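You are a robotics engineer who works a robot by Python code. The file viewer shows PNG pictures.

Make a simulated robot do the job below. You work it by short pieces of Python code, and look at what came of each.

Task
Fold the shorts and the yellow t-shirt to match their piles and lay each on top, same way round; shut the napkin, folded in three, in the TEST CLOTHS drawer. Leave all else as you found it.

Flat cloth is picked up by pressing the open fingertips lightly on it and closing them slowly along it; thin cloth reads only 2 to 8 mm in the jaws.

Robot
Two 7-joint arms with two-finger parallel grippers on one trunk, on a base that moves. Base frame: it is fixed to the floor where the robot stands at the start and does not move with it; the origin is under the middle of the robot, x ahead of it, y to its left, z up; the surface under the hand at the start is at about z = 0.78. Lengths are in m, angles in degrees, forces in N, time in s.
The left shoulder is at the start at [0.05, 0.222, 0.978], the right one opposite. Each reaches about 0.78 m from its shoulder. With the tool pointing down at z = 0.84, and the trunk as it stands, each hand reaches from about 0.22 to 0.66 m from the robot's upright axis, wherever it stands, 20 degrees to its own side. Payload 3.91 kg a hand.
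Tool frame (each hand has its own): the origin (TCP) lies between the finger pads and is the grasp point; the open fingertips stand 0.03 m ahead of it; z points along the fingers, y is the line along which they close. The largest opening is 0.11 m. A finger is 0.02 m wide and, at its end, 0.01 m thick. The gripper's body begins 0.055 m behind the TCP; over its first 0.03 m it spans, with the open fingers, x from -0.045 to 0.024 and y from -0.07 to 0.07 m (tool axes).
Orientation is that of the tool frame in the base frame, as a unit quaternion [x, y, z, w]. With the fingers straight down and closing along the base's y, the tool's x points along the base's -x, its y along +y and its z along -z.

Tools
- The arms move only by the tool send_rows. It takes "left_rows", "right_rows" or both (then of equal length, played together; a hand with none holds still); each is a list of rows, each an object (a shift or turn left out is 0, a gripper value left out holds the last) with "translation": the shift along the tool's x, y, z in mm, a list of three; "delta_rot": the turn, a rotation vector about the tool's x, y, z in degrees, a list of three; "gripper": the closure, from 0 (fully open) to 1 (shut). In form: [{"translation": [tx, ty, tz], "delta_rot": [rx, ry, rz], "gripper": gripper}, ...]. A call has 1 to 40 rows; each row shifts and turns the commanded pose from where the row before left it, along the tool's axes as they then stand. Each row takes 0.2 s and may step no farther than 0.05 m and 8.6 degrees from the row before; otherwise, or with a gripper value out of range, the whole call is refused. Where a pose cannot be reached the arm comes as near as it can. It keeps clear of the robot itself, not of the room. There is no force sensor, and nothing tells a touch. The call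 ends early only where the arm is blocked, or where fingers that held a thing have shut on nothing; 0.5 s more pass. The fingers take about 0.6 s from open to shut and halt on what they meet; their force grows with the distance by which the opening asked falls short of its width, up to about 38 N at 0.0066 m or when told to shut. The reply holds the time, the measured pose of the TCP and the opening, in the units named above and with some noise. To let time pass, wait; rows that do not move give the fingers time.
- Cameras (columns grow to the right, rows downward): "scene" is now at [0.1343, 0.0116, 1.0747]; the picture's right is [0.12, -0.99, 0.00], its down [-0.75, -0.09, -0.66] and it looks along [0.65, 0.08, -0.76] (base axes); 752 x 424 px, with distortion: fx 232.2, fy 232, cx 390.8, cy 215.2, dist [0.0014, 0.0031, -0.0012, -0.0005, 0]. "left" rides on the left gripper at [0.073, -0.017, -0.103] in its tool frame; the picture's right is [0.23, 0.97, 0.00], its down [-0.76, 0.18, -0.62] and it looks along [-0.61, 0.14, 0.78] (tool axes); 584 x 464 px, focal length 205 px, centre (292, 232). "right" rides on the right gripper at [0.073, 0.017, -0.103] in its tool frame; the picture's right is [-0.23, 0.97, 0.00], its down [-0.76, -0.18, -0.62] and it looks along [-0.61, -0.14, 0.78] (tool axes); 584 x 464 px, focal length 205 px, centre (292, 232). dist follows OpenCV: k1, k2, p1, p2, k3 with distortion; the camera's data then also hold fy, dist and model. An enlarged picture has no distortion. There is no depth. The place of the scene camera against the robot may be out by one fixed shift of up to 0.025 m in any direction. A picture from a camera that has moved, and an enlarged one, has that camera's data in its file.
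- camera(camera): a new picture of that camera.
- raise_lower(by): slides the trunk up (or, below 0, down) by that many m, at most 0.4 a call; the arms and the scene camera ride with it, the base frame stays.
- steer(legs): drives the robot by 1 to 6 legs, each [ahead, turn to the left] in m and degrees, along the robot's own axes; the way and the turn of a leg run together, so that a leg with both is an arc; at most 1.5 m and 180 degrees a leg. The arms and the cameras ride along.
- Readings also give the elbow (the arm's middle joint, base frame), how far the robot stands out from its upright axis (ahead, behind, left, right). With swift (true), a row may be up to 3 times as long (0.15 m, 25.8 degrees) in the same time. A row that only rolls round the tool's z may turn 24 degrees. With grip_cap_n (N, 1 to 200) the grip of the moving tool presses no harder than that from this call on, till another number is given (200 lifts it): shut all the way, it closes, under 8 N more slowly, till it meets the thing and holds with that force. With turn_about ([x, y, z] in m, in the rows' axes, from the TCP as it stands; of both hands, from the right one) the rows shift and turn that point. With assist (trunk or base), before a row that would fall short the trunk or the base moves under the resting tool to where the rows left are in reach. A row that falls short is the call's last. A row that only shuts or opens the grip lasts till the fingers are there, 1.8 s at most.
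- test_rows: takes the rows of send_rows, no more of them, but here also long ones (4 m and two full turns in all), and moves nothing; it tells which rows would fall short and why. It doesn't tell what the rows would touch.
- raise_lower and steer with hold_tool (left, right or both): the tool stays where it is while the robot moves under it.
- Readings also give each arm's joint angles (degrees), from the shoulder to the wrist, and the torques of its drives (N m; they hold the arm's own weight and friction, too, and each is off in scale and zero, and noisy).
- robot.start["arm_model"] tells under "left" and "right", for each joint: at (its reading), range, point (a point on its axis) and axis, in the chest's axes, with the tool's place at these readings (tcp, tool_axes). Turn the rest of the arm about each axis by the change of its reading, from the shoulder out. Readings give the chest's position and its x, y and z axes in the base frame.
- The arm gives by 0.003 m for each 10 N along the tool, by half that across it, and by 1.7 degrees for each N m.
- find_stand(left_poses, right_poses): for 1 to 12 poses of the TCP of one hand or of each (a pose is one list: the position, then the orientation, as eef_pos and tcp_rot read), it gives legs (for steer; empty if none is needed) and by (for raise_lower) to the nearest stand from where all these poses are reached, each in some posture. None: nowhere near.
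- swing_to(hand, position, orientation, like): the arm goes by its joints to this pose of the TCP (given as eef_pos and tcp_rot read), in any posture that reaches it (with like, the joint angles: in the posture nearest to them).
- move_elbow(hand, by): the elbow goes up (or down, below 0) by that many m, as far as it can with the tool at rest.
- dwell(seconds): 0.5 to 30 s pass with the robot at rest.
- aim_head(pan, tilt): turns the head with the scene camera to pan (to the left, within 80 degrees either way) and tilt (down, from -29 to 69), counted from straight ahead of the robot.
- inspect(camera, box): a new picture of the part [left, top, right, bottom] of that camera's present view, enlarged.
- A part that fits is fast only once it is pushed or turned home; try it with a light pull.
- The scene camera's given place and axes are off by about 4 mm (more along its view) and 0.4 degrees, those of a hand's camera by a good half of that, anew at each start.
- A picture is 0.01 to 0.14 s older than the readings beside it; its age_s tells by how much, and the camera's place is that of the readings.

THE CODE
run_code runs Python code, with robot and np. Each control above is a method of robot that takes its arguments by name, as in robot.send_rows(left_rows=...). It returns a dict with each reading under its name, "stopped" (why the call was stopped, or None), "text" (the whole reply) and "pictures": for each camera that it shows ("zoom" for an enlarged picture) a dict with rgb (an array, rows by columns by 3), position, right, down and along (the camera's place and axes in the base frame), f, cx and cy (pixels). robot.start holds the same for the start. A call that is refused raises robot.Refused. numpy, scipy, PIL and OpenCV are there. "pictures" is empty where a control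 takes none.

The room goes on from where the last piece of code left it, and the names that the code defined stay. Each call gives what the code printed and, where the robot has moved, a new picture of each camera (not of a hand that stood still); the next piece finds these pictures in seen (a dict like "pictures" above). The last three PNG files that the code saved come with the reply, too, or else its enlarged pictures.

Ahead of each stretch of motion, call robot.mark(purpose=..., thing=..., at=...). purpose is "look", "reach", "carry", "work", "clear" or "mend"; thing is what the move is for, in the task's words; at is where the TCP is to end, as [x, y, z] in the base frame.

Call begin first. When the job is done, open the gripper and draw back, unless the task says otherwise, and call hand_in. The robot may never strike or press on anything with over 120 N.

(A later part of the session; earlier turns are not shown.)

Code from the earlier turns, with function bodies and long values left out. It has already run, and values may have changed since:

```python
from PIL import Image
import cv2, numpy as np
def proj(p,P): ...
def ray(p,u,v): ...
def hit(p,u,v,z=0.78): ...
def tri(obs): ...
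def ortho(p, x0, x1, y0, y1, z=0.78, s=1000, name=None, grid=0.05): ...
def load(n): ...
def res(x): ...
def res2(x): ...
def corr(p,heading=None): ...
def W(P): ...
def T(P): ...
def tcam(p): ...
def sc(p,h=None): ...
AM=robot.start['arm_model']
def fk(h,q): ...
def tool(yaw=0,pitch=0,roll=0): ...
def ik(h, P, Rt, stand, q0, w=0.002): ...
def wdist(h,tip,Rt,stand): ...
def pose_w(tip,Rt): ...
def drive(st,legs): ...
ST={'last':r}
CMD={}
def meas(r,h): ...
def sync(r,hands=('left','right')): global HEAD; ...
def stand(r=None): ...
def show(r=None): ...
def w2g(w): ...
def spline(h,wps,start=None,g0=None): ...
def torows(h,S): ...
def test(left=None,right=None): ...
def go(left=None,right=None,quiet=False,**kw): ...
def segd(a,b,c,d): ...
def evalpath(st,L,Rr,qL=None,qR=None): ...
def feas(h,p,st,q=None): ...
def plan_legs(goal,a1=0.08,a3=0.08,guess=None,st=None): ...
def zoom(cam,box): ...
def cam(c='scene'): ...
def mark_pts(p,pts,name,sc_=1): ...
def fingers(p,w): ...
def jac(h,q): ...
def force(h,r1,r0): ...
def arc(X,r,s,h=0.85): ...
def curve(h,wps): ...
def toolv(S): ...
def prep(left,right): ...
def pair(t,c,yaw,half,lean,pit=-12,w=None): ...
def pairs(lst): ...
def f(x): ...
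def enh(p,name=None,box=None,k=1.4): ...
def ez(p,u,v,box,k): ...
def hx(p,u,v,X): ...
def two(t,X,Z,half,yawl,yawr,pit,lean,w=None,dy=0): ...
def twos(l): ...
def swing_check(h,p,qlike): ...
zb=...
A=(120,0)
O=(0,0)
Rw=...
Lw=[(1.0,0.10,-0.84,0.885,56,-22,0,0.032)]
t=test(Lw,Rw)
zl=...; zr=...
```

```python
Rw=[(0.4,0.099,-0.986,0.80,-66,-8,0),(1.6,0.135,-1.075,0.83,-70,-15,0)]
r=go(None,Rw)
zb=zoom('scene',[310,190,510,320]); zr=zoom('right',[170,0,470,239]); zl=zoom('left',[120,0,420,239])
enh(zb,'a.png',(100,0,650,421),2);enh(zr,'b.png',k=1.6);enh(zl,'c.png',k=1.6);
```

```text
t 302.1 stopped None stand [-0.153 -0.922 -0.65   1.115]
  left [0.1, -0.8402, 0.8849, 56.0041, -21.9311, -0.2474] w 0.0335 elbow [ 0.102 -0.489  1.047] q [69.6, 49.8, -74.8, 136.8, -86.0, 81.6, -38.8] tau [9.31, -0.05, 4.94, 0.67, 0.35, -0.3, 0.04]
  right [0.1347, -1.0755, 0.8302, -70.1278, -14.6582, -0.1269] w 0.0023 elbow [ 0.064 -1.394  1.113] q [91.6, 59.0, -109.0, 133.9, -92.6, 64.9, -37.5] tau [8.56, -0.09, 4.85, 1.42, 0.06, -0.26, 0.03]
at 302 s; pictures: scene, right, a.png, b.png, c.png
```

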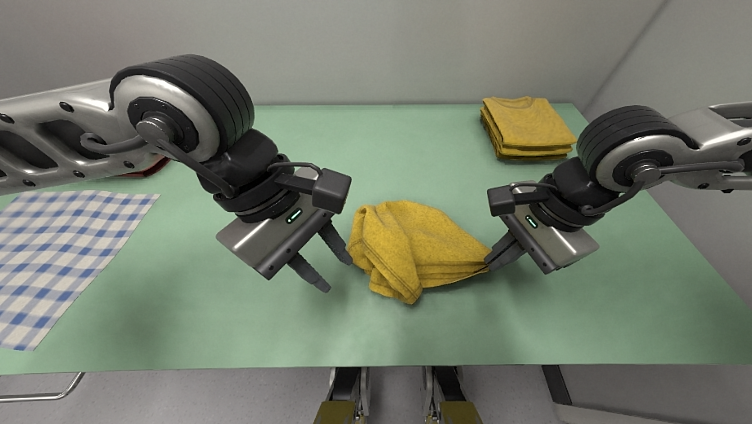

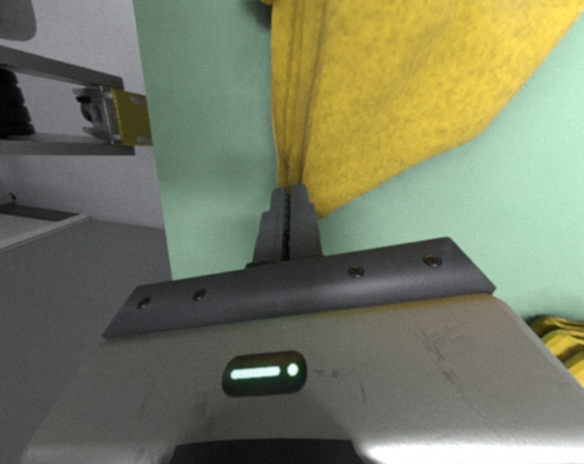

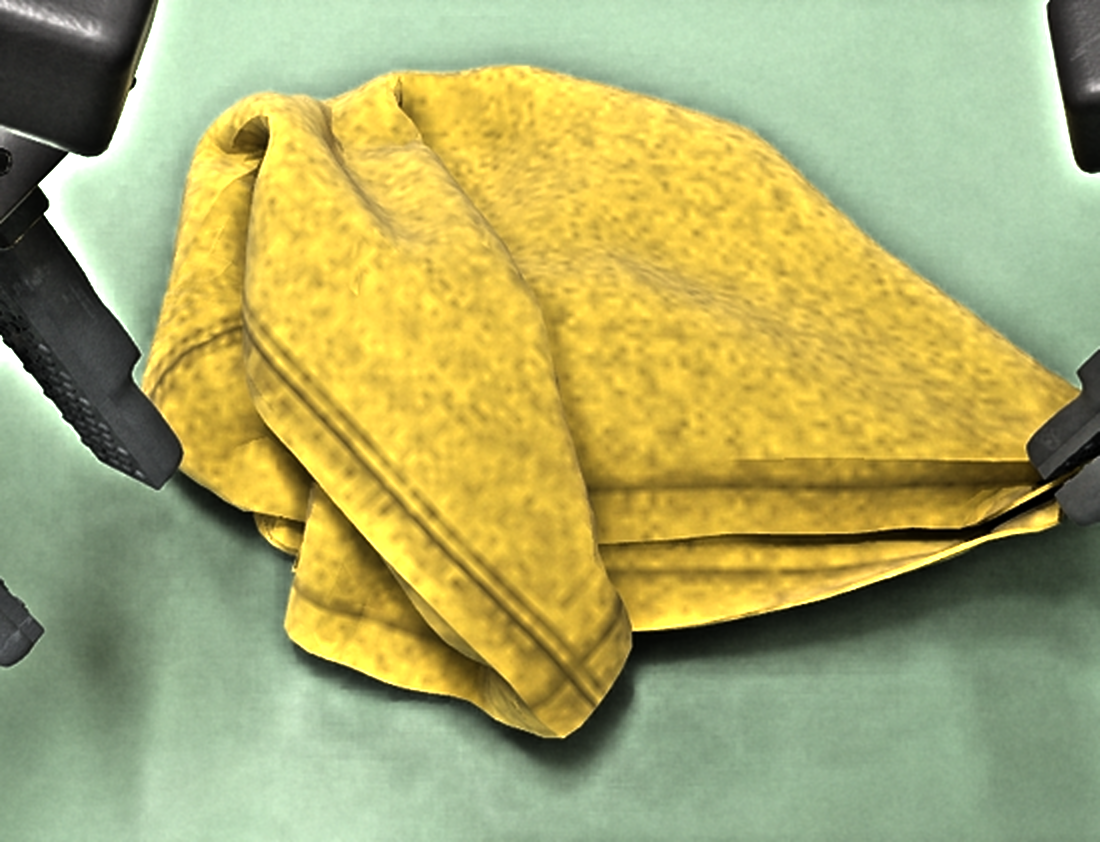

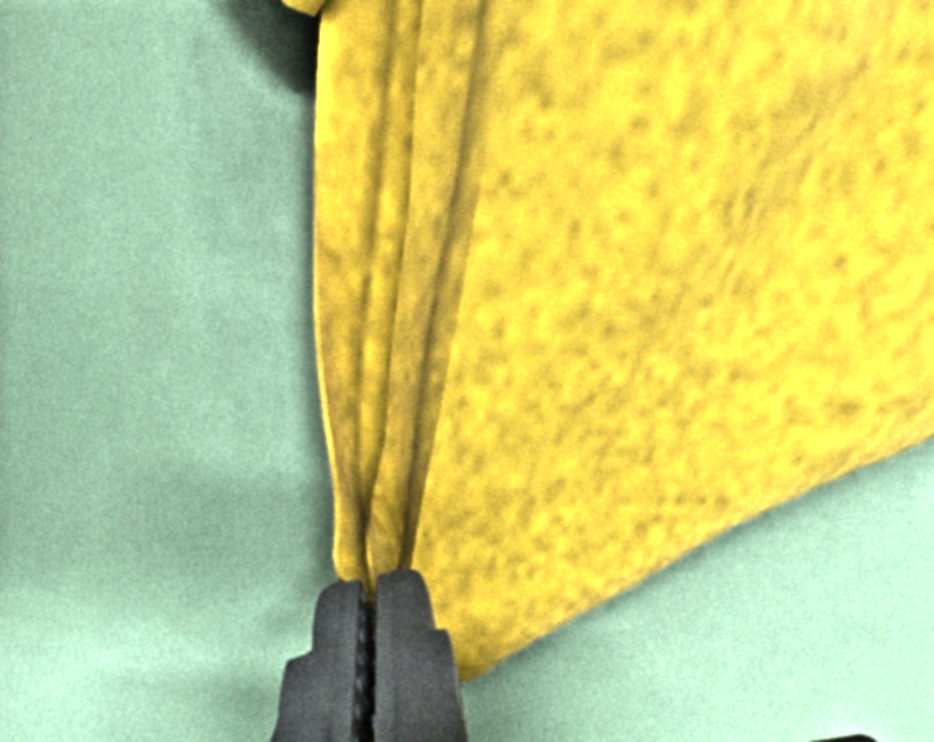

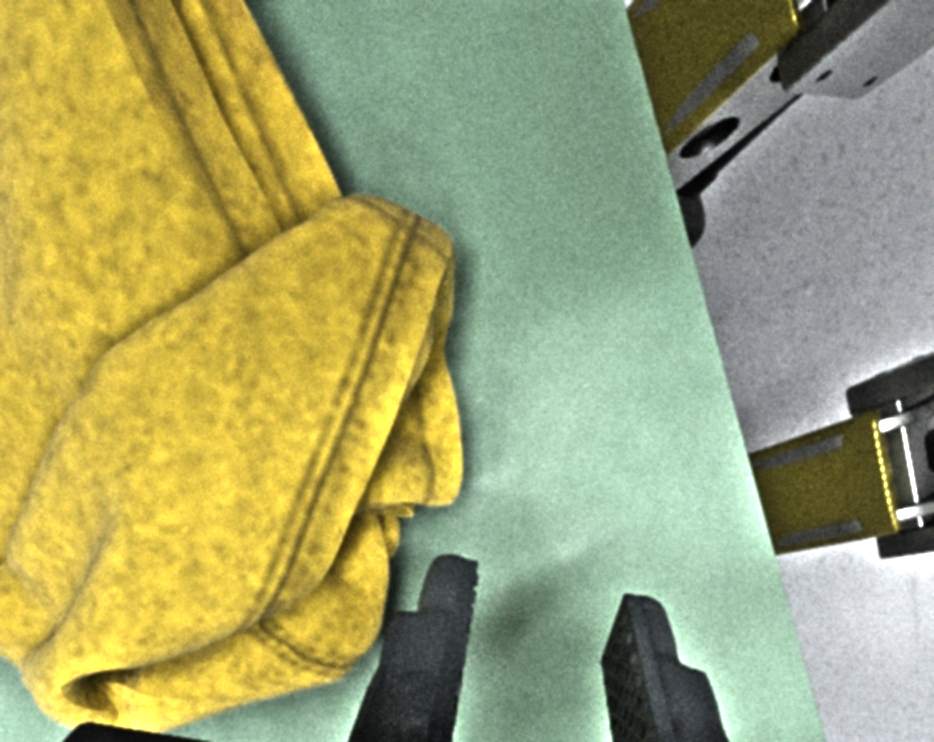

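```python
A=(100,0)
print('left corner',tri([ez(zb,596,706,A,2),ez(zl,416,215,O,1.6)]))
print('hem x seam',tri([ez(zb,568,675,A,2),ez(zl,405,248,O,1.6)]))
print('left lower',tri([ez(zb,560,738,A,2),ez(zl,453,245,O,1.6)]))
print('left upper',tri([ez(zb,631,640,A,2),ez(zl,352,197,O,1.6)]))
print('pit',tri([ez(zb,245,328,A,2),ez(zl,258,622,O,1.6)]))
print('far-left hem',tri([ez(zb,288,635,A,2),ez(zl,460,497,O,1.6)]))
```

```text
left corner (array([ 0.086, -0.952,  0.809]), [array([ 0.7, -0.8]), array([1. , 0.7])])
hem x seam (array([ 0.093, -0.946,  0.81 ]), [array([ 0.2, -0.3]), array([0.3, 0.2])])
left lower (array([ 0.079, -0.943,  0.806]), [array([-0.1, -0. ]), array([-0., -0.])])
left upper (array([ 0.102, -0.962,  0.81 ]), [array([ 0.7, -0.9]), array([1.1, 0.7])])
pit (array([ 0.179, -0.864,  0.832]), [array([ 0., -0.]), array([ 0., -0.])])
far-left hem (array([ 0.107, -0.876,  0.802]), [array([ 0.1, -0.1]), array([0.1, 0.1])])
at 302 s; pictures: none, as the robot has not moved
```

```python
Lw=[(1.2,0.096,-0.942,0.835,50,-22,0,0.042),(1.9,0.089,-0.951,0.797,50,-22,0,0.042),(3.0,0.088,-0.9505,0.797,50,-22,0,0.0),(3.3,0.088,-0.95,0.798,50,-22,0,0.0),(4.0,0.092,-0.93,0.83,52,-22,0,0.0)]
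t=test(Lw,None)
if 'every row' in t['text']:
    r=go(Lw,None)
    zb=zoom('scene',[310,190,510,320]); zl=zoom('left',[170,60,420,259])
```

```text
left 20 max step mm 23.8 deg 1.4
every row is in reach
t 312.4 stopped None stand [-0.153 -0.922 -0.65   1.115]
  left [0.0917, -0.9297, 0.8296, 51.9292, -21.8754, 0.0071] w 0.0026 elbow [ 0.151 -0.578  1.002] q [65.0, 28.9, -83.8, 126.2, -99.5, 79.2, -33.0] tau [9.21, -1.13, 5.21, 1.85, 0.29, -0.31, 0.04]
  right [0.1345, -1.0751, 0.8301, -70.1403, -15.1768, 0.233] w 0.0023 elbow [ 0.063 -1.394  1.112] q [91.4, 59.4, -109.0, 133.9, -92.6, 64.5, -38.0] tau [8.92, -0.39, 4.69, 1.46, 0.16, -0.22, 0.05]
at 312 s; pictures: scene, left, 356_zoom.png, 357_zoom.png
```

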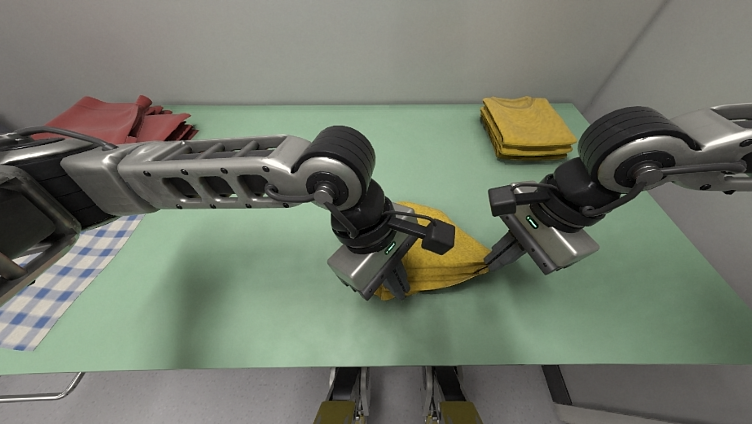

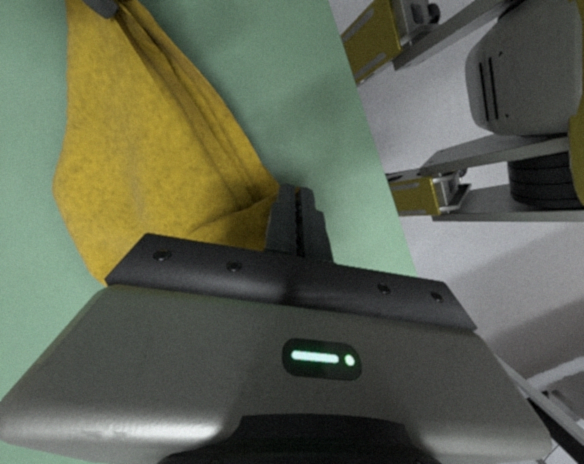

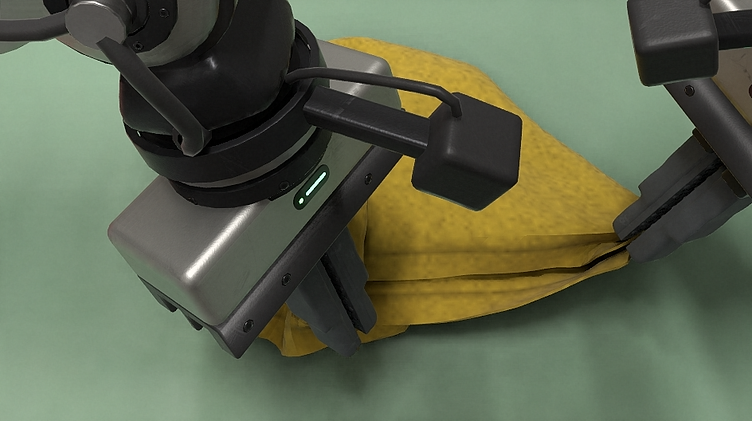

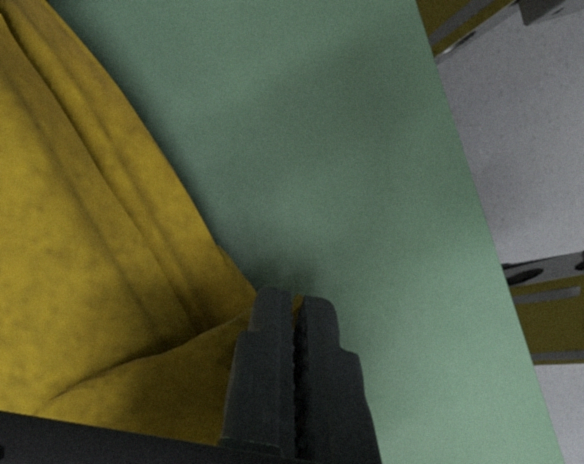

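```python
print(stand())
print(CMD)
```

```text
[-0.153 -0.922 -0.65   1.115]
{'left': array([  0.092,  -0.93 ,   0.83 ,  52.   , -22.   ,   0.   ]), 'right': array([  0.135,  -1.075,   0.83 , -70.   , -15.   ,   0.   ])}
at 312 s; pictures: none, as the robot has not moved
```

```python
p=cam('scene'); Image.fromarray(cv2.resize(p['rgb'],None,fx=1.6,fy=1.6,interpolation=cv2.INTER_CUBIC)).save('a.png')
l=cam('left'); r_=cam('right'); Image.fromarray(np.hstack([l['rgb'],r_['rgb']])).save('b.png')
show()
```

```text
t 312.4 stopped None stand [-0.153 -0.922 -0.65   1.115]
  left [0.0917, -0.9297, 0.8296, 51.9292, -21.8754, 0.0071] w 0.0026 elbow [ 0.151 -0.578  1.002] q [65.0, 28.9, -83.8, 126.2, -99.5, 79.2, -33.0] tau [9.21, -1.13, 5.21, 1.85, 0.29, -0.31, 0.04]
  right [0.1345, -1.0751, 0.8301, -70.1403, -15.1768, 0.233] w 0.0023 elbow [ 0.063 -1.394  1.112] q [91.4, 59.4, -109.0, 133.9, -92.6, 64.5, -38.0] tau [8.92, -0.39, 4.69, 1.46, 0.16, -0.22, 0.05]
at 312 s; pictures: a.png, b.png
```

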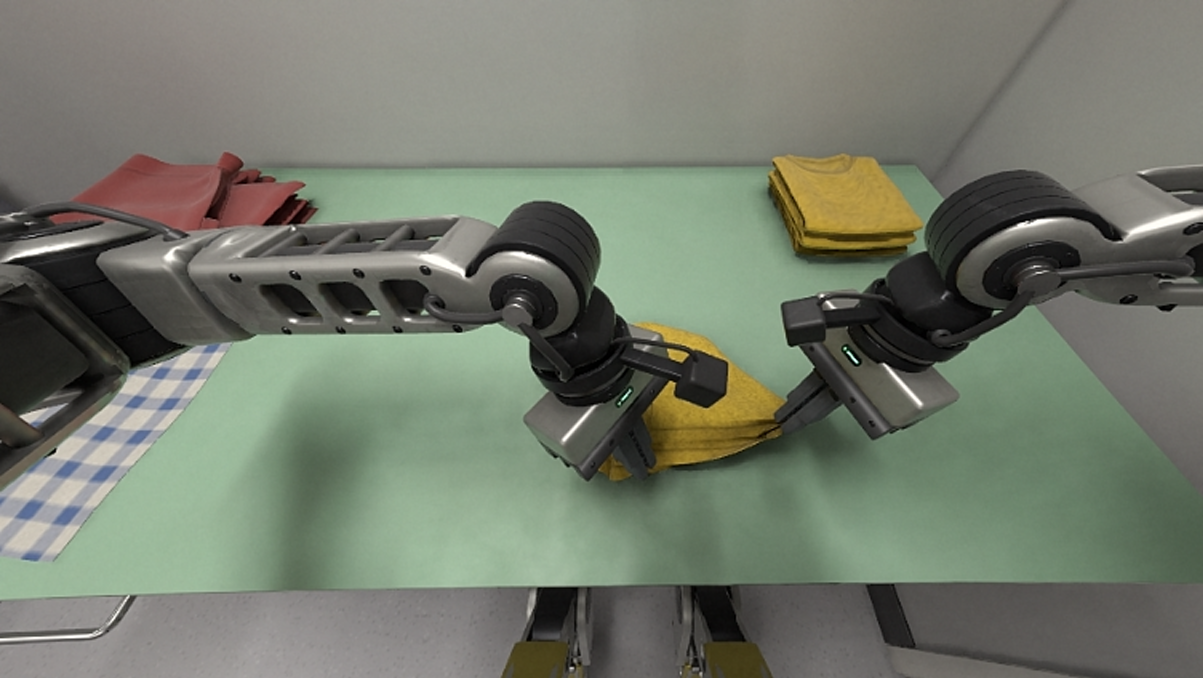

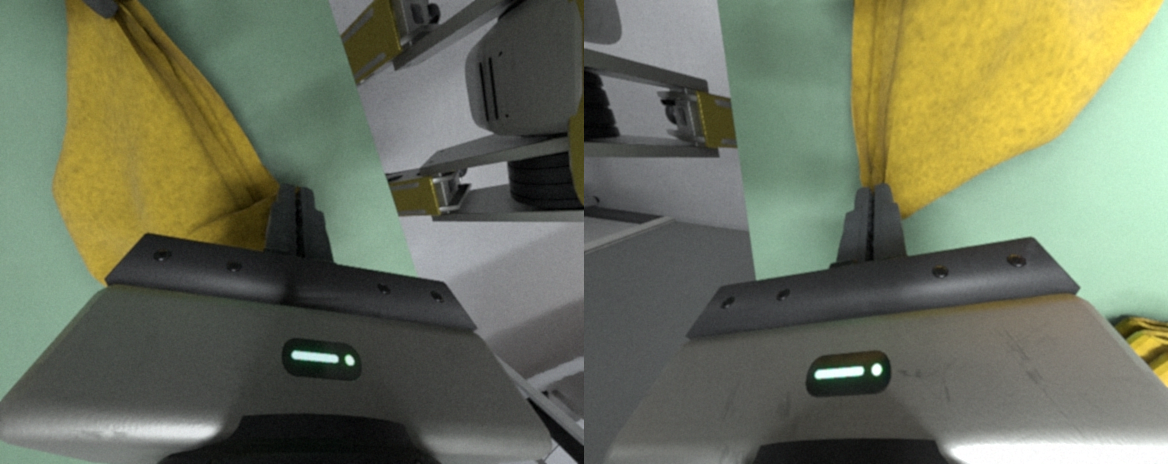

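```python
z=zoom('scene',[350,180,520,320]); enh(z,'a.png',k=1.3)
z2=zoom('left',[30,0,350,290]); enh(z2,'b.png',k=1.4)
z3=zoom('right',[220,0,584,260]); enh(z3,'c.png',k=1.4)
print(z['rgb'].shape)
```

```text
(421, 752, 3)
at 312 s; pictures: a.png, b.png, c.png
```

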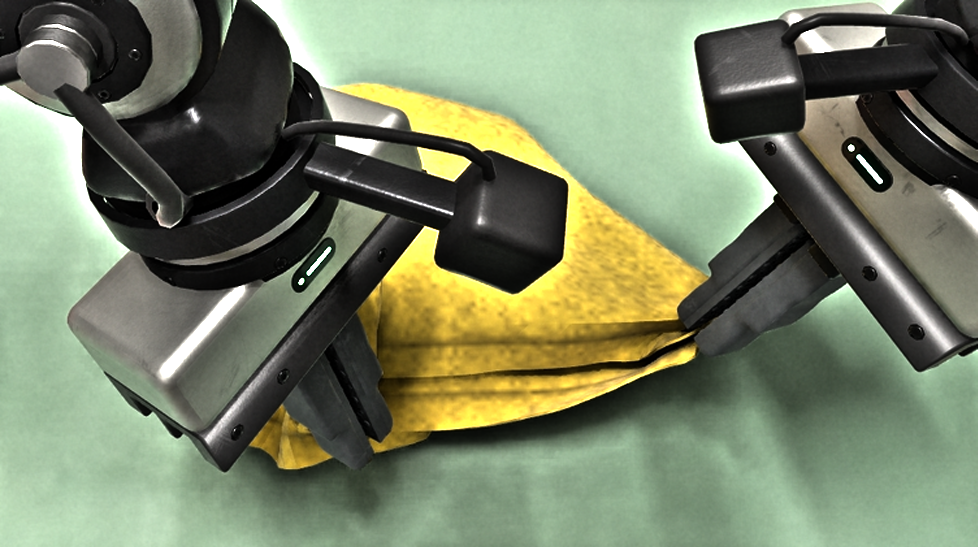

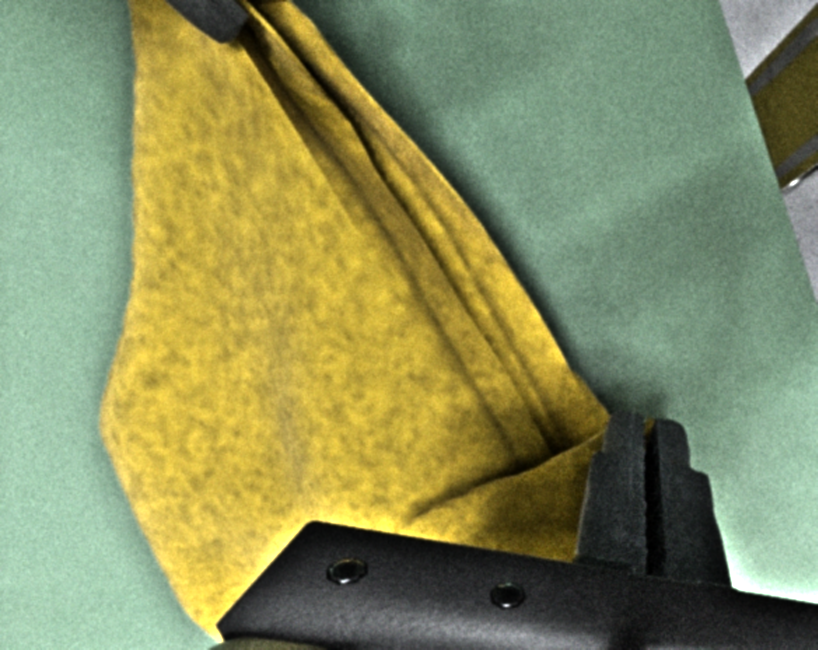

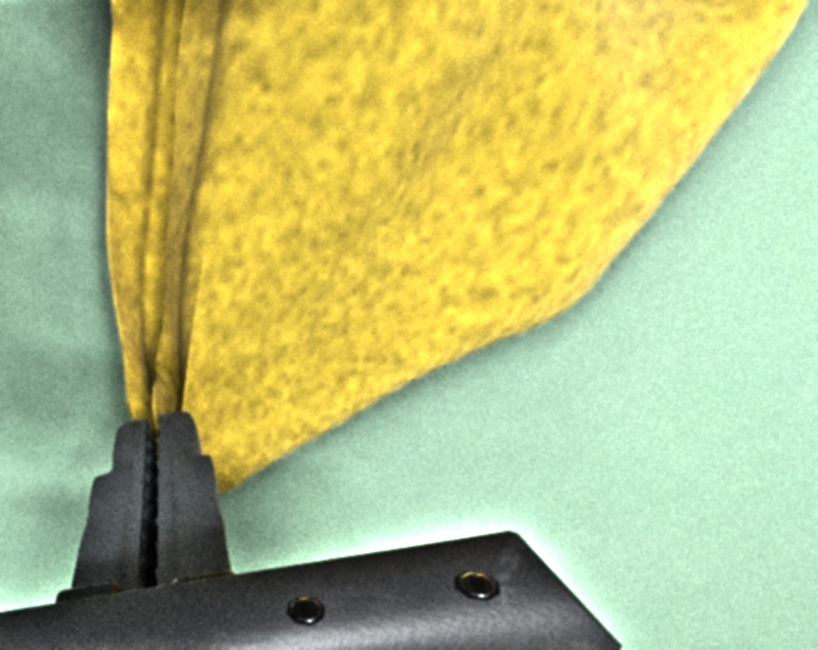

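```python
Lw=[(0.7,0.125,-0.87,0.90,68,-22,-8),(1.4,0.19,-0.81,0.99,84,-20,-28),(2.2,0.26,-0.785,1.08,90,-20,-48)]
Rw=[(0.7,0.15,-1.068,0.89,-78,-17,8),(1.4,0.195,-1.055,0.99,-86,-20,28),(2.2,0.26,-1.045,1.08,-90,-20,48)]
t=test(Lw,Rw)
st=stand()
for X,Z,lean,cz,sx in [(0.26,1.08,48,1.115,-0.153),(0.30,1.14,60,1.115,-0.153),(0.30,1.26,60,1.225,-0.153),(0.25,1.26,60,1.225,-0.153),(0.2,1.26,50,1.225,-0.153),(0.44,0.79,30,1.225,-0.204),(0.44,0.79,30,1.115,-0.204)]:
    s=np.array([sx,-0.922,-0.65,cz]); out=[]
    for h,p in zip(('left','right'),two(0,X,Z,0.145,90,-90,-20,lean)):
        Rt=tool(*p[4:7]); q,e,pts=ik(h,np.array(p[1:4])-0.03*Rt.apply([0,0,1]),Rt,s,np.array(ST['last'][h+'_joint angles']))
        out.append((round(e,1),np.round(q).tolist(),np.round(pts[3],2).tolist()))
    print(X,Z,lean,cz,out)
print(AM['left']['range'])
```

```text
left 12 max step mm 31.9 deg 7.4
right 12 max step mm 28.7 deg 6.1
left hand would fall short: row 6, 7 (row 6: joint 4 at its end (1 is at the shoulder); short by 0.01 m and 3.0 degrees; another posture of the arm reaches the last pose; with assist the robot looks for a place from which the rows are in reach)
right hand would fall short: row 7 (row 7: joint 4 at its end (1 is at the shoulder); short by 0.018 m and 4.0 degrees; another posture of the arm reaches the last pose; with assist the robot looks for a place from which the rows are in reach)
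0.26 1.08 48 1.115 [(np.float64(0.2), [84.0, 66.0, -55.0, 141.0, -106.0, 77.0, -23.0], [0.04, -0.44, 1.11]), (np.float64(0.0), [113.0, 65.0, -87.0, 140.0, -106.0, 66.0, -16.0], [0.02, -1.41, 1.17])]
0.3 1.14 60 1.115 [(np.float64(0.0), [87.0, 63.0, -53.0, 136.0, -114.0, 75.0, -27.0], [0.05, -0.44, 1.12]), (np.float64(0.0), [115.0, 63.0, -85.0, 135.0, -113.0, 63.0, -19.0], [0.03, -1.4, 1.18])]
0.3 1.26 60 1.225 [(np.float64(0.0), [88.0, 62.0, -52.0, 135.0, -113.0, 76.0, -28.0], [0.06, -0.45, 1.23]), (np.float64(0.0), [116.0, 62.0, -84.0, 134.0, -111.0, 64.0, -20.0], [0.03, -1.4, 1.3])]
0.25 1.26 60 1.225 [(np.float64(1.0), [89.0, 64.0, -46.0, 141.0, -105.0, 82.0, -25.0], [0.05, -0.44, 1.24]), (np.float64(0.7), [121.0, 65.0, -82.0, 141.0, -105.0, 68.0, -17.0], [0.01, -1.41, 1.3])]
0.2 1.26 50 1.225 [(np.float64(1.0), [96.0, 62.0, -42.0, 141.0, -88.0, 92.0, -19.0], [0.05, -0.45, 1.26]), (np.float64(0.7), [129.0, 65.0, -79.0, 141.0, -86.0, 75.0, -16.0], [0.0, -1.41, 1.32])]
0.44 0.79 30 1.225 [(np.float64(0.0), [57.0, 24.0, -77.0, 48.0, -101.0, 35.0, -78.0], [0.09, -0.6, 1.08]), (np.float64(0.0), [65.0, 21.0, -96.0, 45.0, -86.0, 28.0, -76.0], [0.1, -1.23, 1.1])]
0.44 0.79 30 1.115 [(np.float64(0.0), [66.0, 34.0, -77.0, 67.0, -106.0, 47.0, -63.0], [0.09, -0.55, 1.01]), (np.float64(0.0), [79.0, 30.0, -100.0, 65.0, -92.0, 36.0, -59.0], [0.1, -1.28, 1.06])]
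[[-66.0, 170.0], [-23.0, 147.0], [-147.0, 147.0], [2.0, 144.0], [-164.0, 164.0], [-115.0, 115.0], [-172.0, 172.0]]
at 312 s; pictures: scene
```

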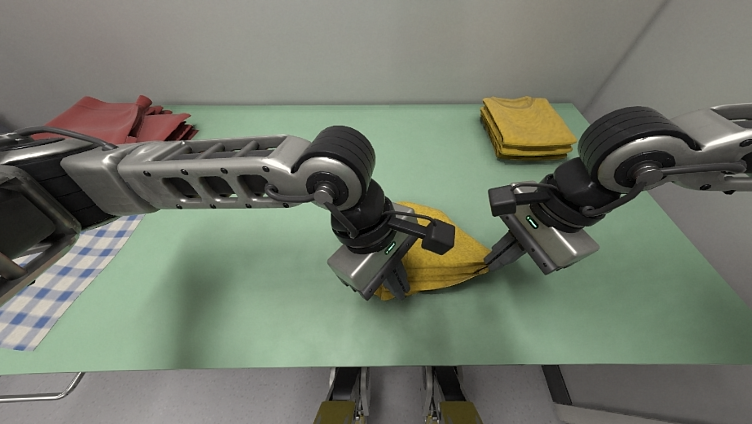

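```python
Lw=[(0.7,0.145,-0.87,0.895,68,-22,-8),(1.4,0.225,-0.812,0.985,84,-20,-25),(2.2,0.30,-0.785,1.08,90,-20,-46)]
Rw=[(0.7,0.17,-1.068,0.885,-78,-17,8),(1.4,0.232,-1.055,0.985,-86,-20,25),(2.2,0.30,-1.045,1.08,-90,-20,46)]
t=test(Lw,Rw)
if 'every row' in t['text'] and 'short' not in t['text']:
    robot.mark(purpose='mend',thing='yellow t-shirt',at=W([0.30,-0.785,1.10]).tolist())
    r=go(Lw,Rw)
```

```text
left 11 max step mm 37.8 deg 7.4
right 11 max step mm 34.7 deg 6.5
every row is in reach
t 315.1 stopped None stand [-0.153 -0.922 -0.65   1.113]
  left [0.2998, -0.7848, 1.0804, 89.6037, -19.6532, -46.2327] w 0.0026 elbow [ 0.072 -0.456  1.111] q [85.6, 59.6, -58.2, 132.9, -108.3, 77.9, -25.2] tau [8.78, -0.61, 5.35, -1.52, -0.61, -0.54, 0.09]
  right [0.2996, -1.0454, 1.0805, -89.6933, -19.8401, 46.187] w 0.0023 elbow [ 0.054 -1.39   1.184] q [114.1, 58.0, -90.5, 131.5, -105.5, 63.8, -17.6] tau [8.64, -2.03, 5.07, -2.56, -0.71, -0.52, -0.06]
at 315 s; pictures: scene, right, left
```

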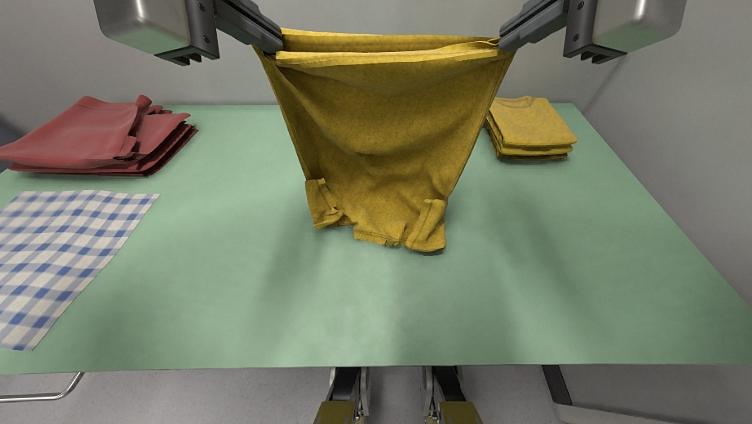

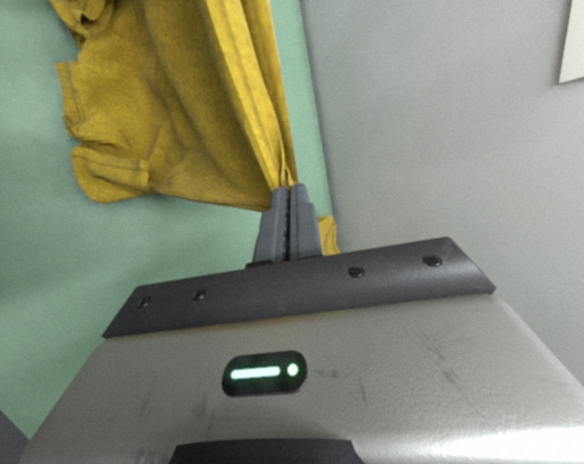

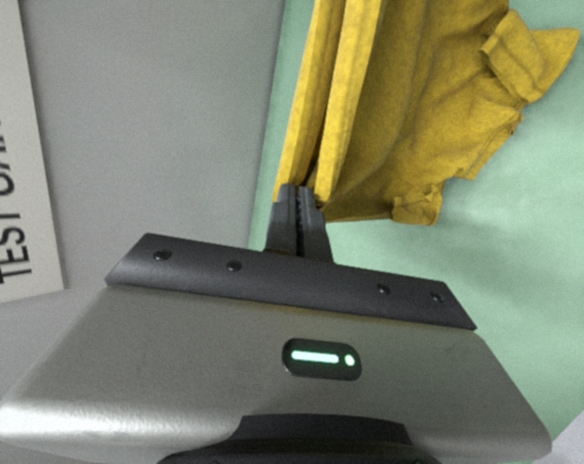

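```python
z=zoom('scene',[240,10,540,130]); enh(z,'a.png',k=1.4)
z2=zoom('scene',[280,150,480,270]); enh(z2,'b.png',k=1.4)
o=ortho(z2,0.15,0.45,-1.12,-0.72,s=2200,name='c.png')
```

```text
at 316 s; pictures: a.png, b.png, c.png
```

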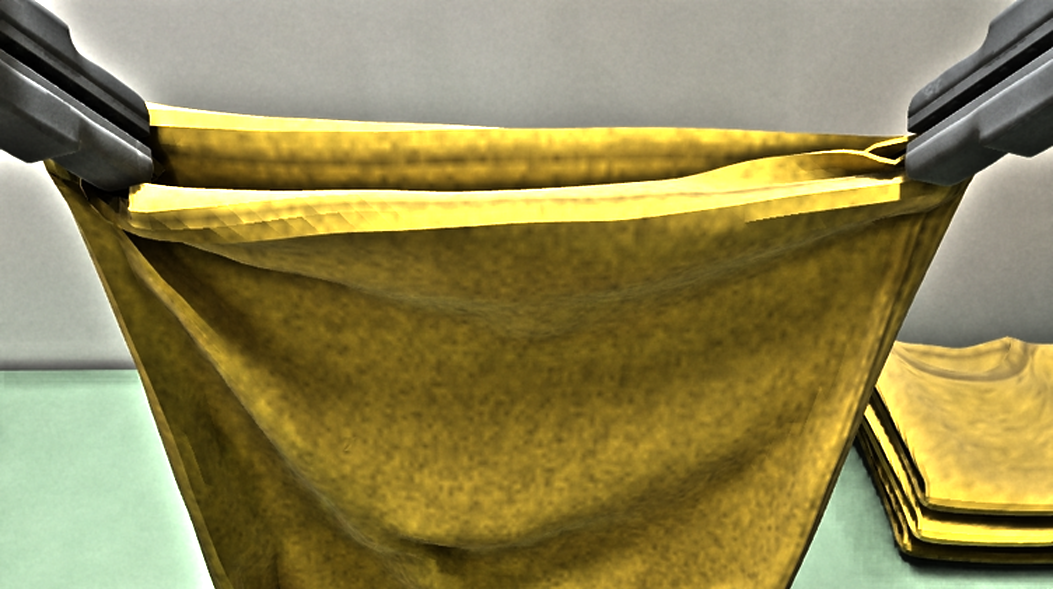

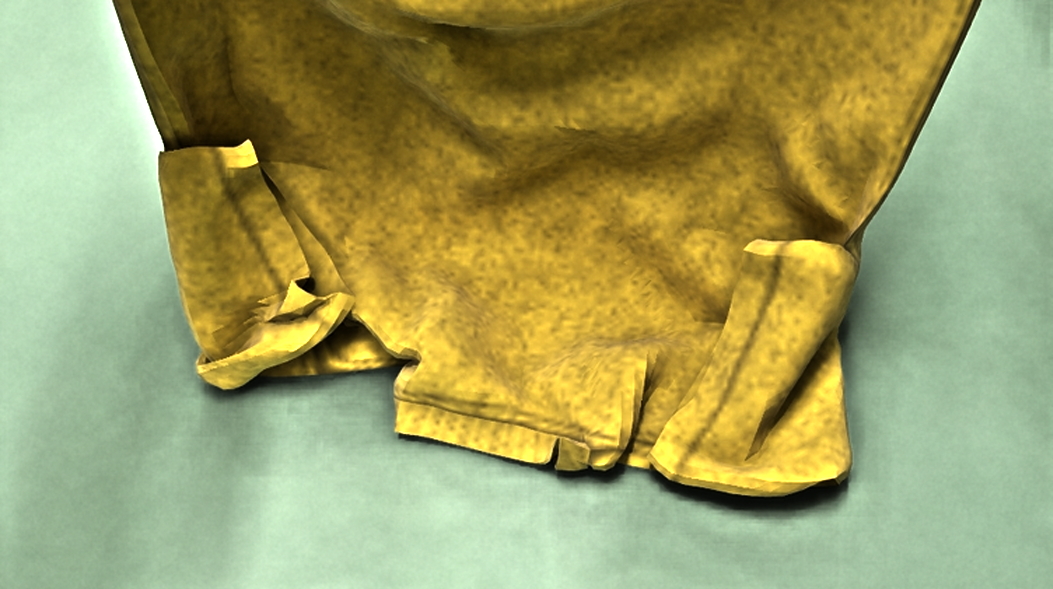

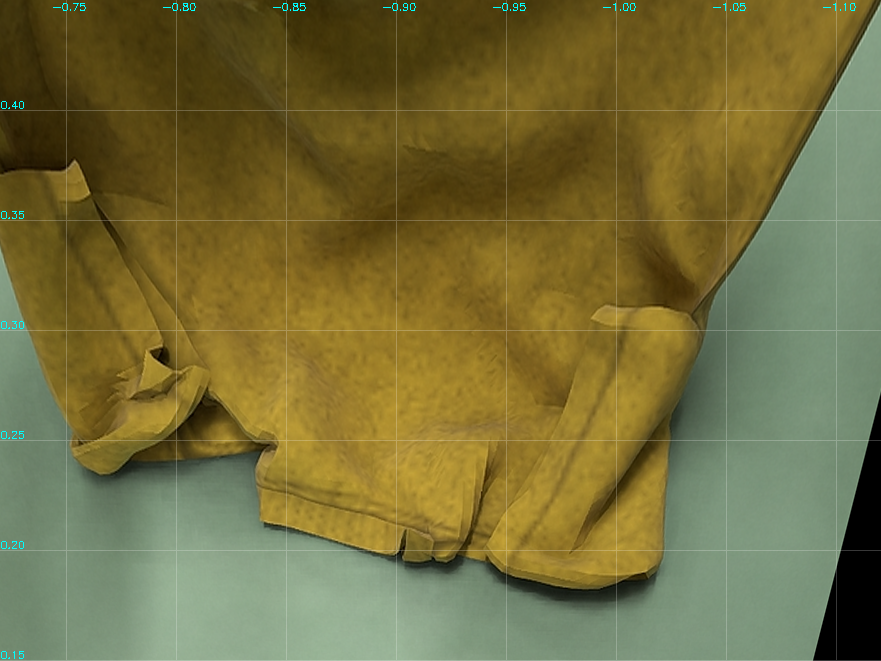

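```python
Lw,Rw=twos([(0.8,0.30,1.15,0.129,90,-90,-20,56)])
t=test(Lw,Rw)
if 'every row' in t['text'] and 'short' not in t['text']:
    robot.mark(purpose='mend',thing='yellow t-shirt',at=W([0.28,-0.785,1.28]).tolist())
    r=go(Lw,Rw,quiet=True)
    r=robot.raise_lower(by=0.11); sync(r); show(r)
```

```text
left 4 max step mm 20.7 deg 3.1
right 4 max step mm 20.7 deg 3.1
every row is in reach
t 319.0 stopped None stand [-0.153 -0.922 -0.65   1.225]
  left [0.2999, -0.7864, 1.2593, 89.7244, -19.9886, -55.9515] w 0.0026 elbow [ 0.075 -0.458  1.244] q [92.5, 58.5, -55.1, 133.0, -109.1, 79.4, -25.6] tau [9.28, -1.19, 5.65, -2.55, -0.53, -0.47, 0.08]
  right [0.2995, -1.044, 1.2588, -90.1817, -20.4958, 56.0051] w 0.0023 elbow [ 0.045 -1.39   1.313] q [120.1, 58.1, -86.8, 131.9, -106.5, 65.1, -17.6] tau [9.62, -2.1, 5.12, -3.24, -0.61, -0.36, -0.04]
at 319 s; pictures: scene, right, left
```

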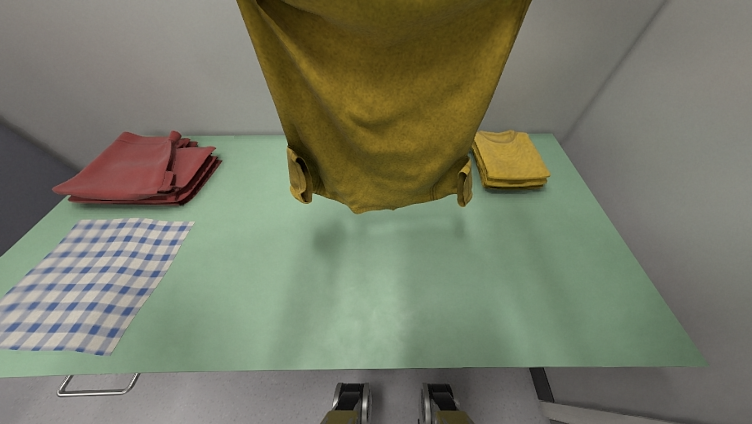

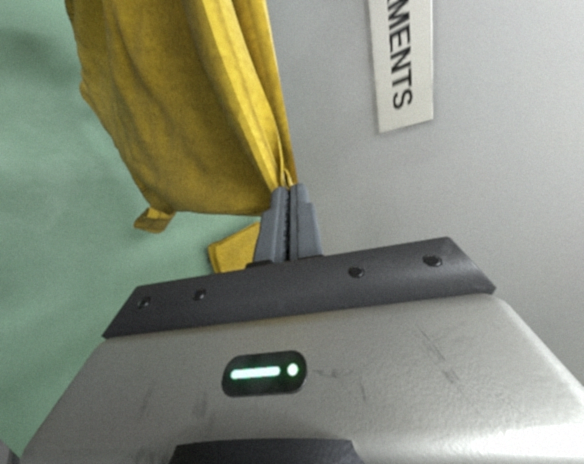

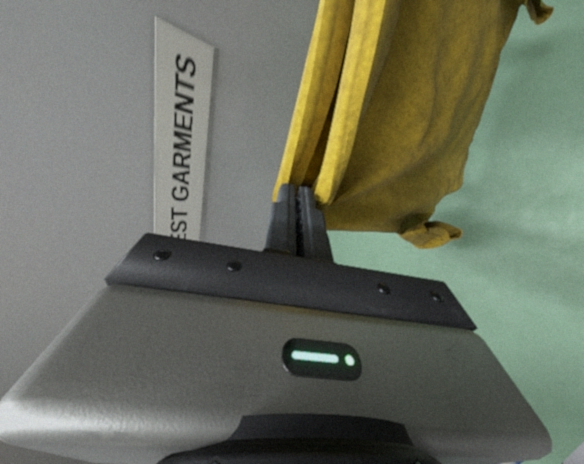

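```python
z=zoom('scene',[270,120,490,240]); enh(z,'a.png',k=1.4)
ps=sc(seen['scene']); pl=tcam(seen['left']); pr=tcam(seen['right'])
print(tri([(ps,356,213),(pl,464,190)]))
print(tri([(ps,306,204),(pl,462,236)]))
print(tri([(ps,463,207),(pr,138,230)]))
def hitx(p,u,v,X):
    d=ray(p,u,v); return p['position']+d*(X-p['position'][0])/d[0]
print(hitx(ps,356,213,0.30),hitx(ps,390,209,0.30))
```

```text
(array([ 0.285, -0.835,  0.876]), [array([-0.5,  0.2]), array([-0.1, -0.7])])
(array([ 0.243, -0.764,  0.967]), [array([ 1.1, -0.4]), array([0.2, 1.3])])
(array([ 0.278, -1.067,  0.904]), [array([0.6, 0.2]), array([ 0.1, -0.7])])
[ 0.3   -0.833  0.856] [ 0.3   -0.912  0.87 ]
at 320 s; pictures: a.png
```

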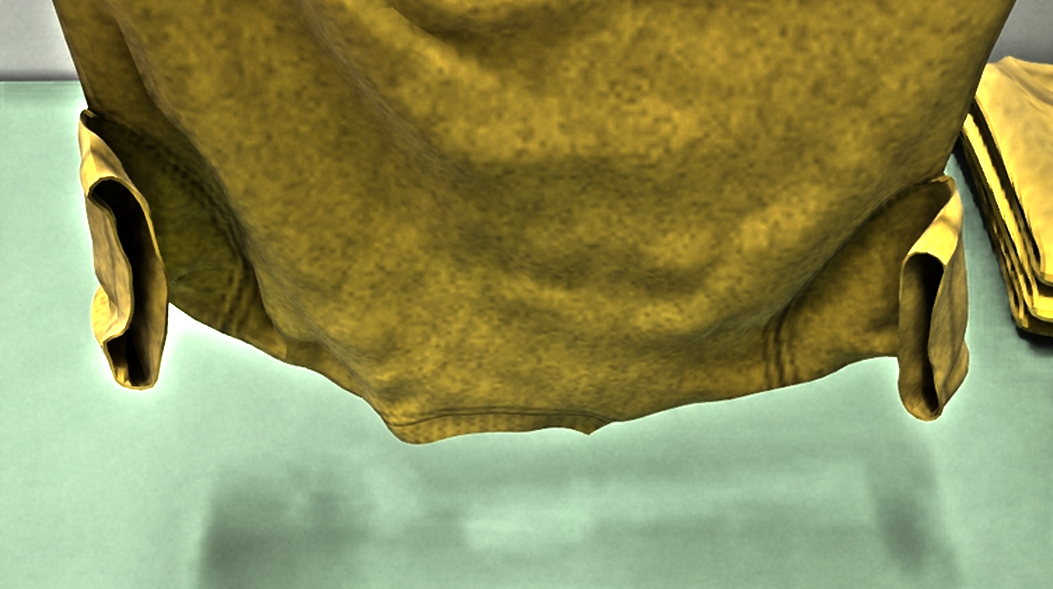

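```python
def chk(sx,cz,lst,half=0.129,pit=-20):
    s=np.array([sx,-0.92,-0.65,cz]); qs={h:np.array(ST['last'][h+'_joint angles']) for h in('left','right')}
    for X,Z,lean in lst:
        out=[]
        for h,p in zip(('left','right'),two(0,X,Z,half,90,-90,pit,lean)):
            Rt=tool(*p[4:7]); q,e,pts=ik(h,np.array(p[1:4])-0.03*Rt.apply([0,0,1]),Rt,s,qs[h]); qs[h]=q
            out.append((float(round(e,1)),np.round(q).astype(int).tolist(),np.round(pts[3],2).tolist(),float(round(wdist(h,p[1:4],Rt,s),3))))
        print(X,Z,lean,out)
chk(-0.385,1.225,[(0.068,1.259,56),(0.03,1.20,46),(0.035,1.17,44),(0.12,1.085,42),(0.26,0.955,38)])
chk(-0.204,1.225,[(0.26,0.955,38),(0.35,0.87,32),(0.45,0.795,26)])
```

```text
0.068 1.259 56 [(0.0, [93, 57, -56, 132, -110, 80, -25], [-0.16, -0.46, 1.24], 0.274), (0.0, [120, 58, -87, 131, -107, 65, -19], [-0.19, -1.39, 1.31], 0.279)]
0.03 1.2 46 [(0.0, [89, 61, -57, 139, -105, 81, -20], [-0.17, -0.45, 1.23], 0.245), (0.0, [118, 61, -89, 137, -102, 67, -14], [-0.2, -1.39, 1.3], 0.25)]
0.035 1.17 44 [(0.0, [85, 62, -60, 139, -108, 78, -20], [-0.17, -0.45, 1.22], 0.243), (0.0, [114, 61, -92, 138, -106, 65, -14], [-0.19, -1.39, 1.29], 0.248)]
0.12 1.085 42 [(0.0, [74, 56, -68, 123, -121, 65, -29], [-0.15, -0.46, 1.18], 0.315), (0.0, [101, 54, -99, 122, -119, 52, -19], [-0.15, -1.37, 1.26], 0.32)]
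0.26 0.955 38 [(0.0, [67, 37, -74, 79, -117, 47, -53], [-0.1, -0.54, 1.13], 0.478), (0.0, [84, 34, -101, 77, -107, 34, -44], [-0.08, -1.3, 1.19], 0.483)]
0.26 0.955 38 [(0.0, [57, 59, -76, 125, -140, 55, -22], [-0.0, -0.46, 1.14], 0.304), (0.0, [82, 55, -104, 124, -142, 48, -7], [0.03, -1.38, 1.19], 0.309)]
0.35 0.87 32 [(0.0, [57, 44, -79, 93, -127, 44, -40], [0.04, -0.51, 1.11], 0.431), (0.0, [78, 40, -107, 92, -125, 32, -25], [0.08, -1.32, 1.17], 0.436)]
0.45 0.795 26 [(0.0, [57, 17, -67, 38, -104, 43, -83], [0.1, -0.63, 1.07], 0.566), (0.0, [63, 14, -83, 34, -90, 39, -83], [0.1, -1.2, 1.09], 0.571)]
at 320 s; pictures: none, as the robot has not moved
```

```python
robot.mark(purpose='mend',thing='yellow t-shirt',at=W([0.24,-0.786,0.985]).tolist())
r=robot.steer(legs=[[-0.232,0]]); sync(r); show(r)
Lw,Rw=twos([(0.8,0.03,1.205,0.129,90,-90,-20,47),(1.3,0.035,1.168,0.129,90,-90,-20,44),(2.3,0.125,1.085,0.129,90,-90,-20,42),(3.6,0.26,0.96,0.129,90,-90,-20,38)])
t=test(Lw,Rw)
if 'every row' in t['text'] and 'short' not in t['text']:
    r=go(Lw,Rw)
```

```text
t 322.0 stopped None stand [-0.384 -0.918 -0.95   1.225]
  left [0.0668, -0.7841, 1.2602, 89.7067, -20.0896, -56.0632] w 0.0026 elbow [-0.156 -0.456  1.244] q [92.6, 58.4, -55.1, 132.9, -109.1, 79.4, -25.6] tau [8.92, -0.85, 5.23, -2.07, -0.64, -0.56, 0.11]
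  right [0.0659, -1.0417, 1.2597, -90.046, -20.2431, 56.0128] w 0.0023 elbow [-0.188 -1.387  1.314] q [120.1, 58.1, -86.8, 131.8, -106.4, 65.2, -17.7] tau [8.71, -2.57, 5.03, -2.56, -0.79, -0.4, 0.06]
left 18 max step mm 34.7 deg 2.7
right 18 max step mm 34.7 deg 2.7
every row is in reach
t 326.1 stopped None stand [-0.385 -0.918 -0.95   1.225]
  left [0.2591, -0.7858, 0.9598, 90.1561, -19.8679, -38.0103] w 0.0026 elbow [-0.098 -0.535  1.133] q [66.9, 37.6, -73.2, 80.7, -118.3, 48.0, -51.5] tau [14.12, 1.37, 6.49, 2.08, -0.14, -0.68, 0.11]
  right [0.26, -1.0433, 0.9594, -90.0496, -20.219, 38.1604] w 0.0023 elbow [-0.081 -1.296  1.203] q [86.2, 33.8, -103.9, 78.1, -106.1, 33.0, -42.7] tau [16.46, 0.7, 5.99, 0.06, -0.21, -0.61, 0.08]
at 326 s; pictures: scene, right, left
```

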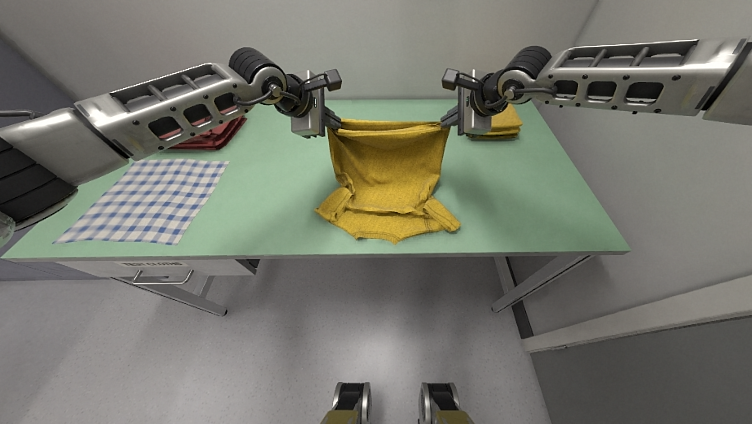

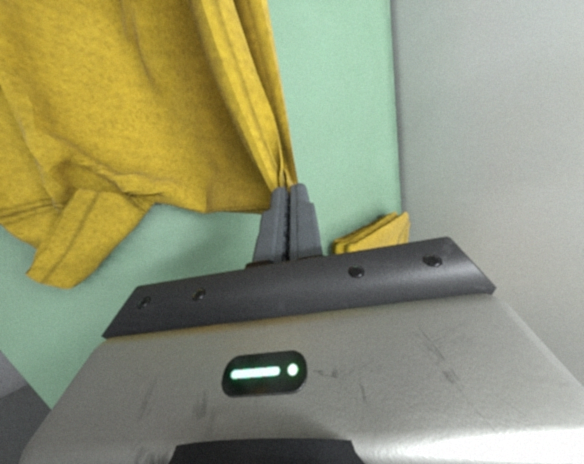

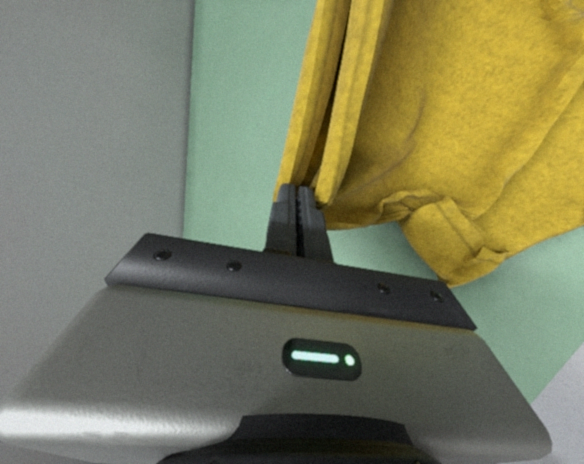

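```python
z=zoom('scene',[295,150,485,257]); enh(z,'a.png',k=1.4)
o=ortho(z,-0.02,0.30,-1.15,-0.68,s=2000,name='c.png')
```

```text
at 327 s; pictures: a.png, c.png
```

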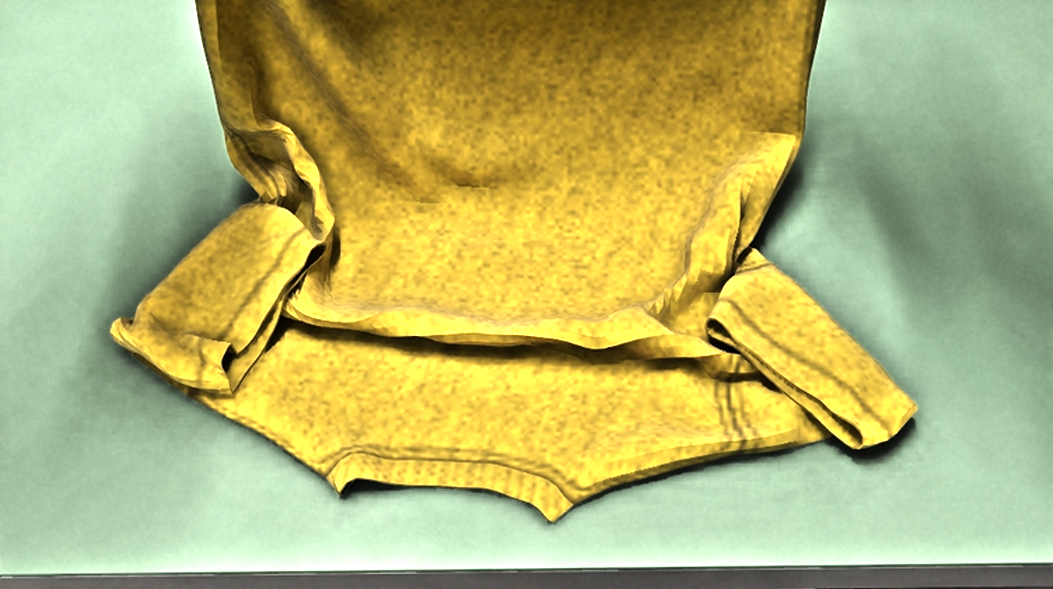

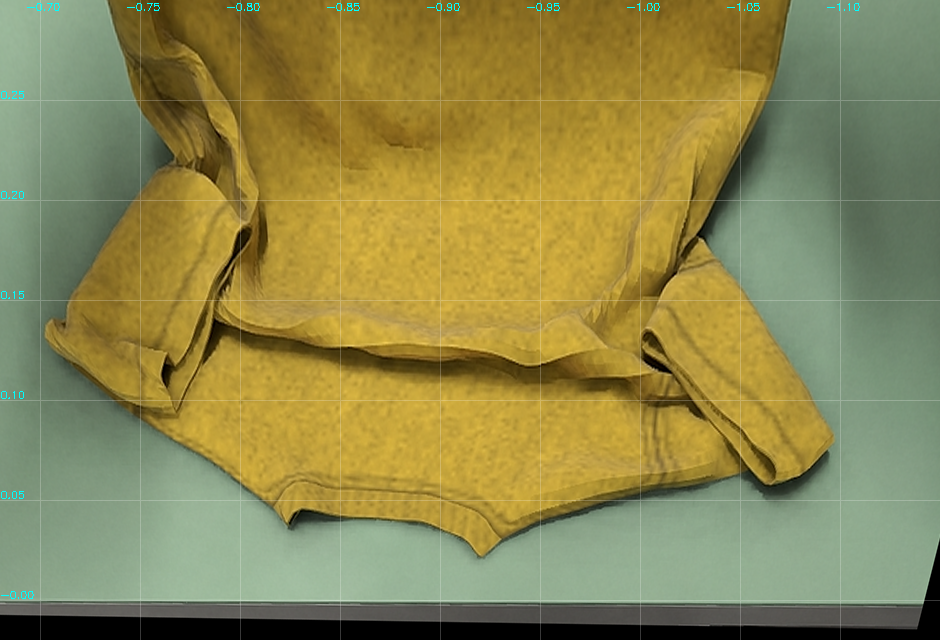

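```python
robot.mark(purpose='mend',thing='yellow t-shirt',at=W([0.35,-0.786,0.94]).tolist())
r=robot.steer(legs=[[0.215,0]],hold_tool='both'); sync(r); show(r)
Lw,Rw=twos([(0.7,0.315,0.945,0.129,90,-90,-20,36),(1.5,0.375,0.915,0.129,90,-90,-20,33)])
t=test(Lw,Rw)
if 'every row' in t['text'] and 'short' not in t['text']:
    r=go(Lw,Rw)
z=zoom('scene',[260,170,520,370]); enh(z,'a.png',k=1.4)
o=ortho(z,-0.02,0.40,-1.15,-0.68,s=2000,name='c.png')
```

```text
t 331.4 stopped None stand [-0.17  -0.923 -0.55   1.226]
  left [0.26, -0.786, 0.9596, 90.1419, -19.7822, -38.0932] w 0.0026 elbow [ 0.015 -0.448  1.137] q [52.7, 62.6, -73.9, 133.7, -144.4, 57.7, -17.7] tau [7.86, 3.25, 5.54, 2.07, -0.35, -0.43, 0.05]
  right [0.2603, -1.0437, 0.9595, -90.1567, -20.153, 37.8576] w 0.0023 elbow [ 0.051 -1.388  1.191] q [80.5, 56.9, -103.9, 131.8, -146.6, 52.0, -3.0] tau [9.4, 1.28, 5.14, 2.15, -0.47, -0.19, 0.03]
left 8 max step mm 19.3 deg 0.9
right 8 max step mm 19.3 deg 0.9
every row is in reach
t 333.4 stopped None stand [-0.17  -0.923 -0.55   1.226]
  left [0.3749, -0.7861, 0.9145, 89.9507, -20.187, -33.1879] w 0.0026 elbow [ 0.071 -0.495  1.118] q [58.2, 48.3, -74.7, 101.6, -126.9, 49.4, -37.9] tau [11.88, 1.91, 6.3, 2.09, -0.19, -0.58, 0.12]
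  right [0.3748, -1.0432, 0.9153, -90.0758, -20.2208, 33.0469] w 0.0023 elbow [ 0.104 -1.339  1.19 ] q [82.5, 43.0, -106.4, 99.8, -124.5, 37.1, -21.9] tau [12.76, 0.22, 6.14, 1.43, -0.27, -0.41, 0.02]
at 333 s; pictures: scene, right, left, a.png, c.png
```

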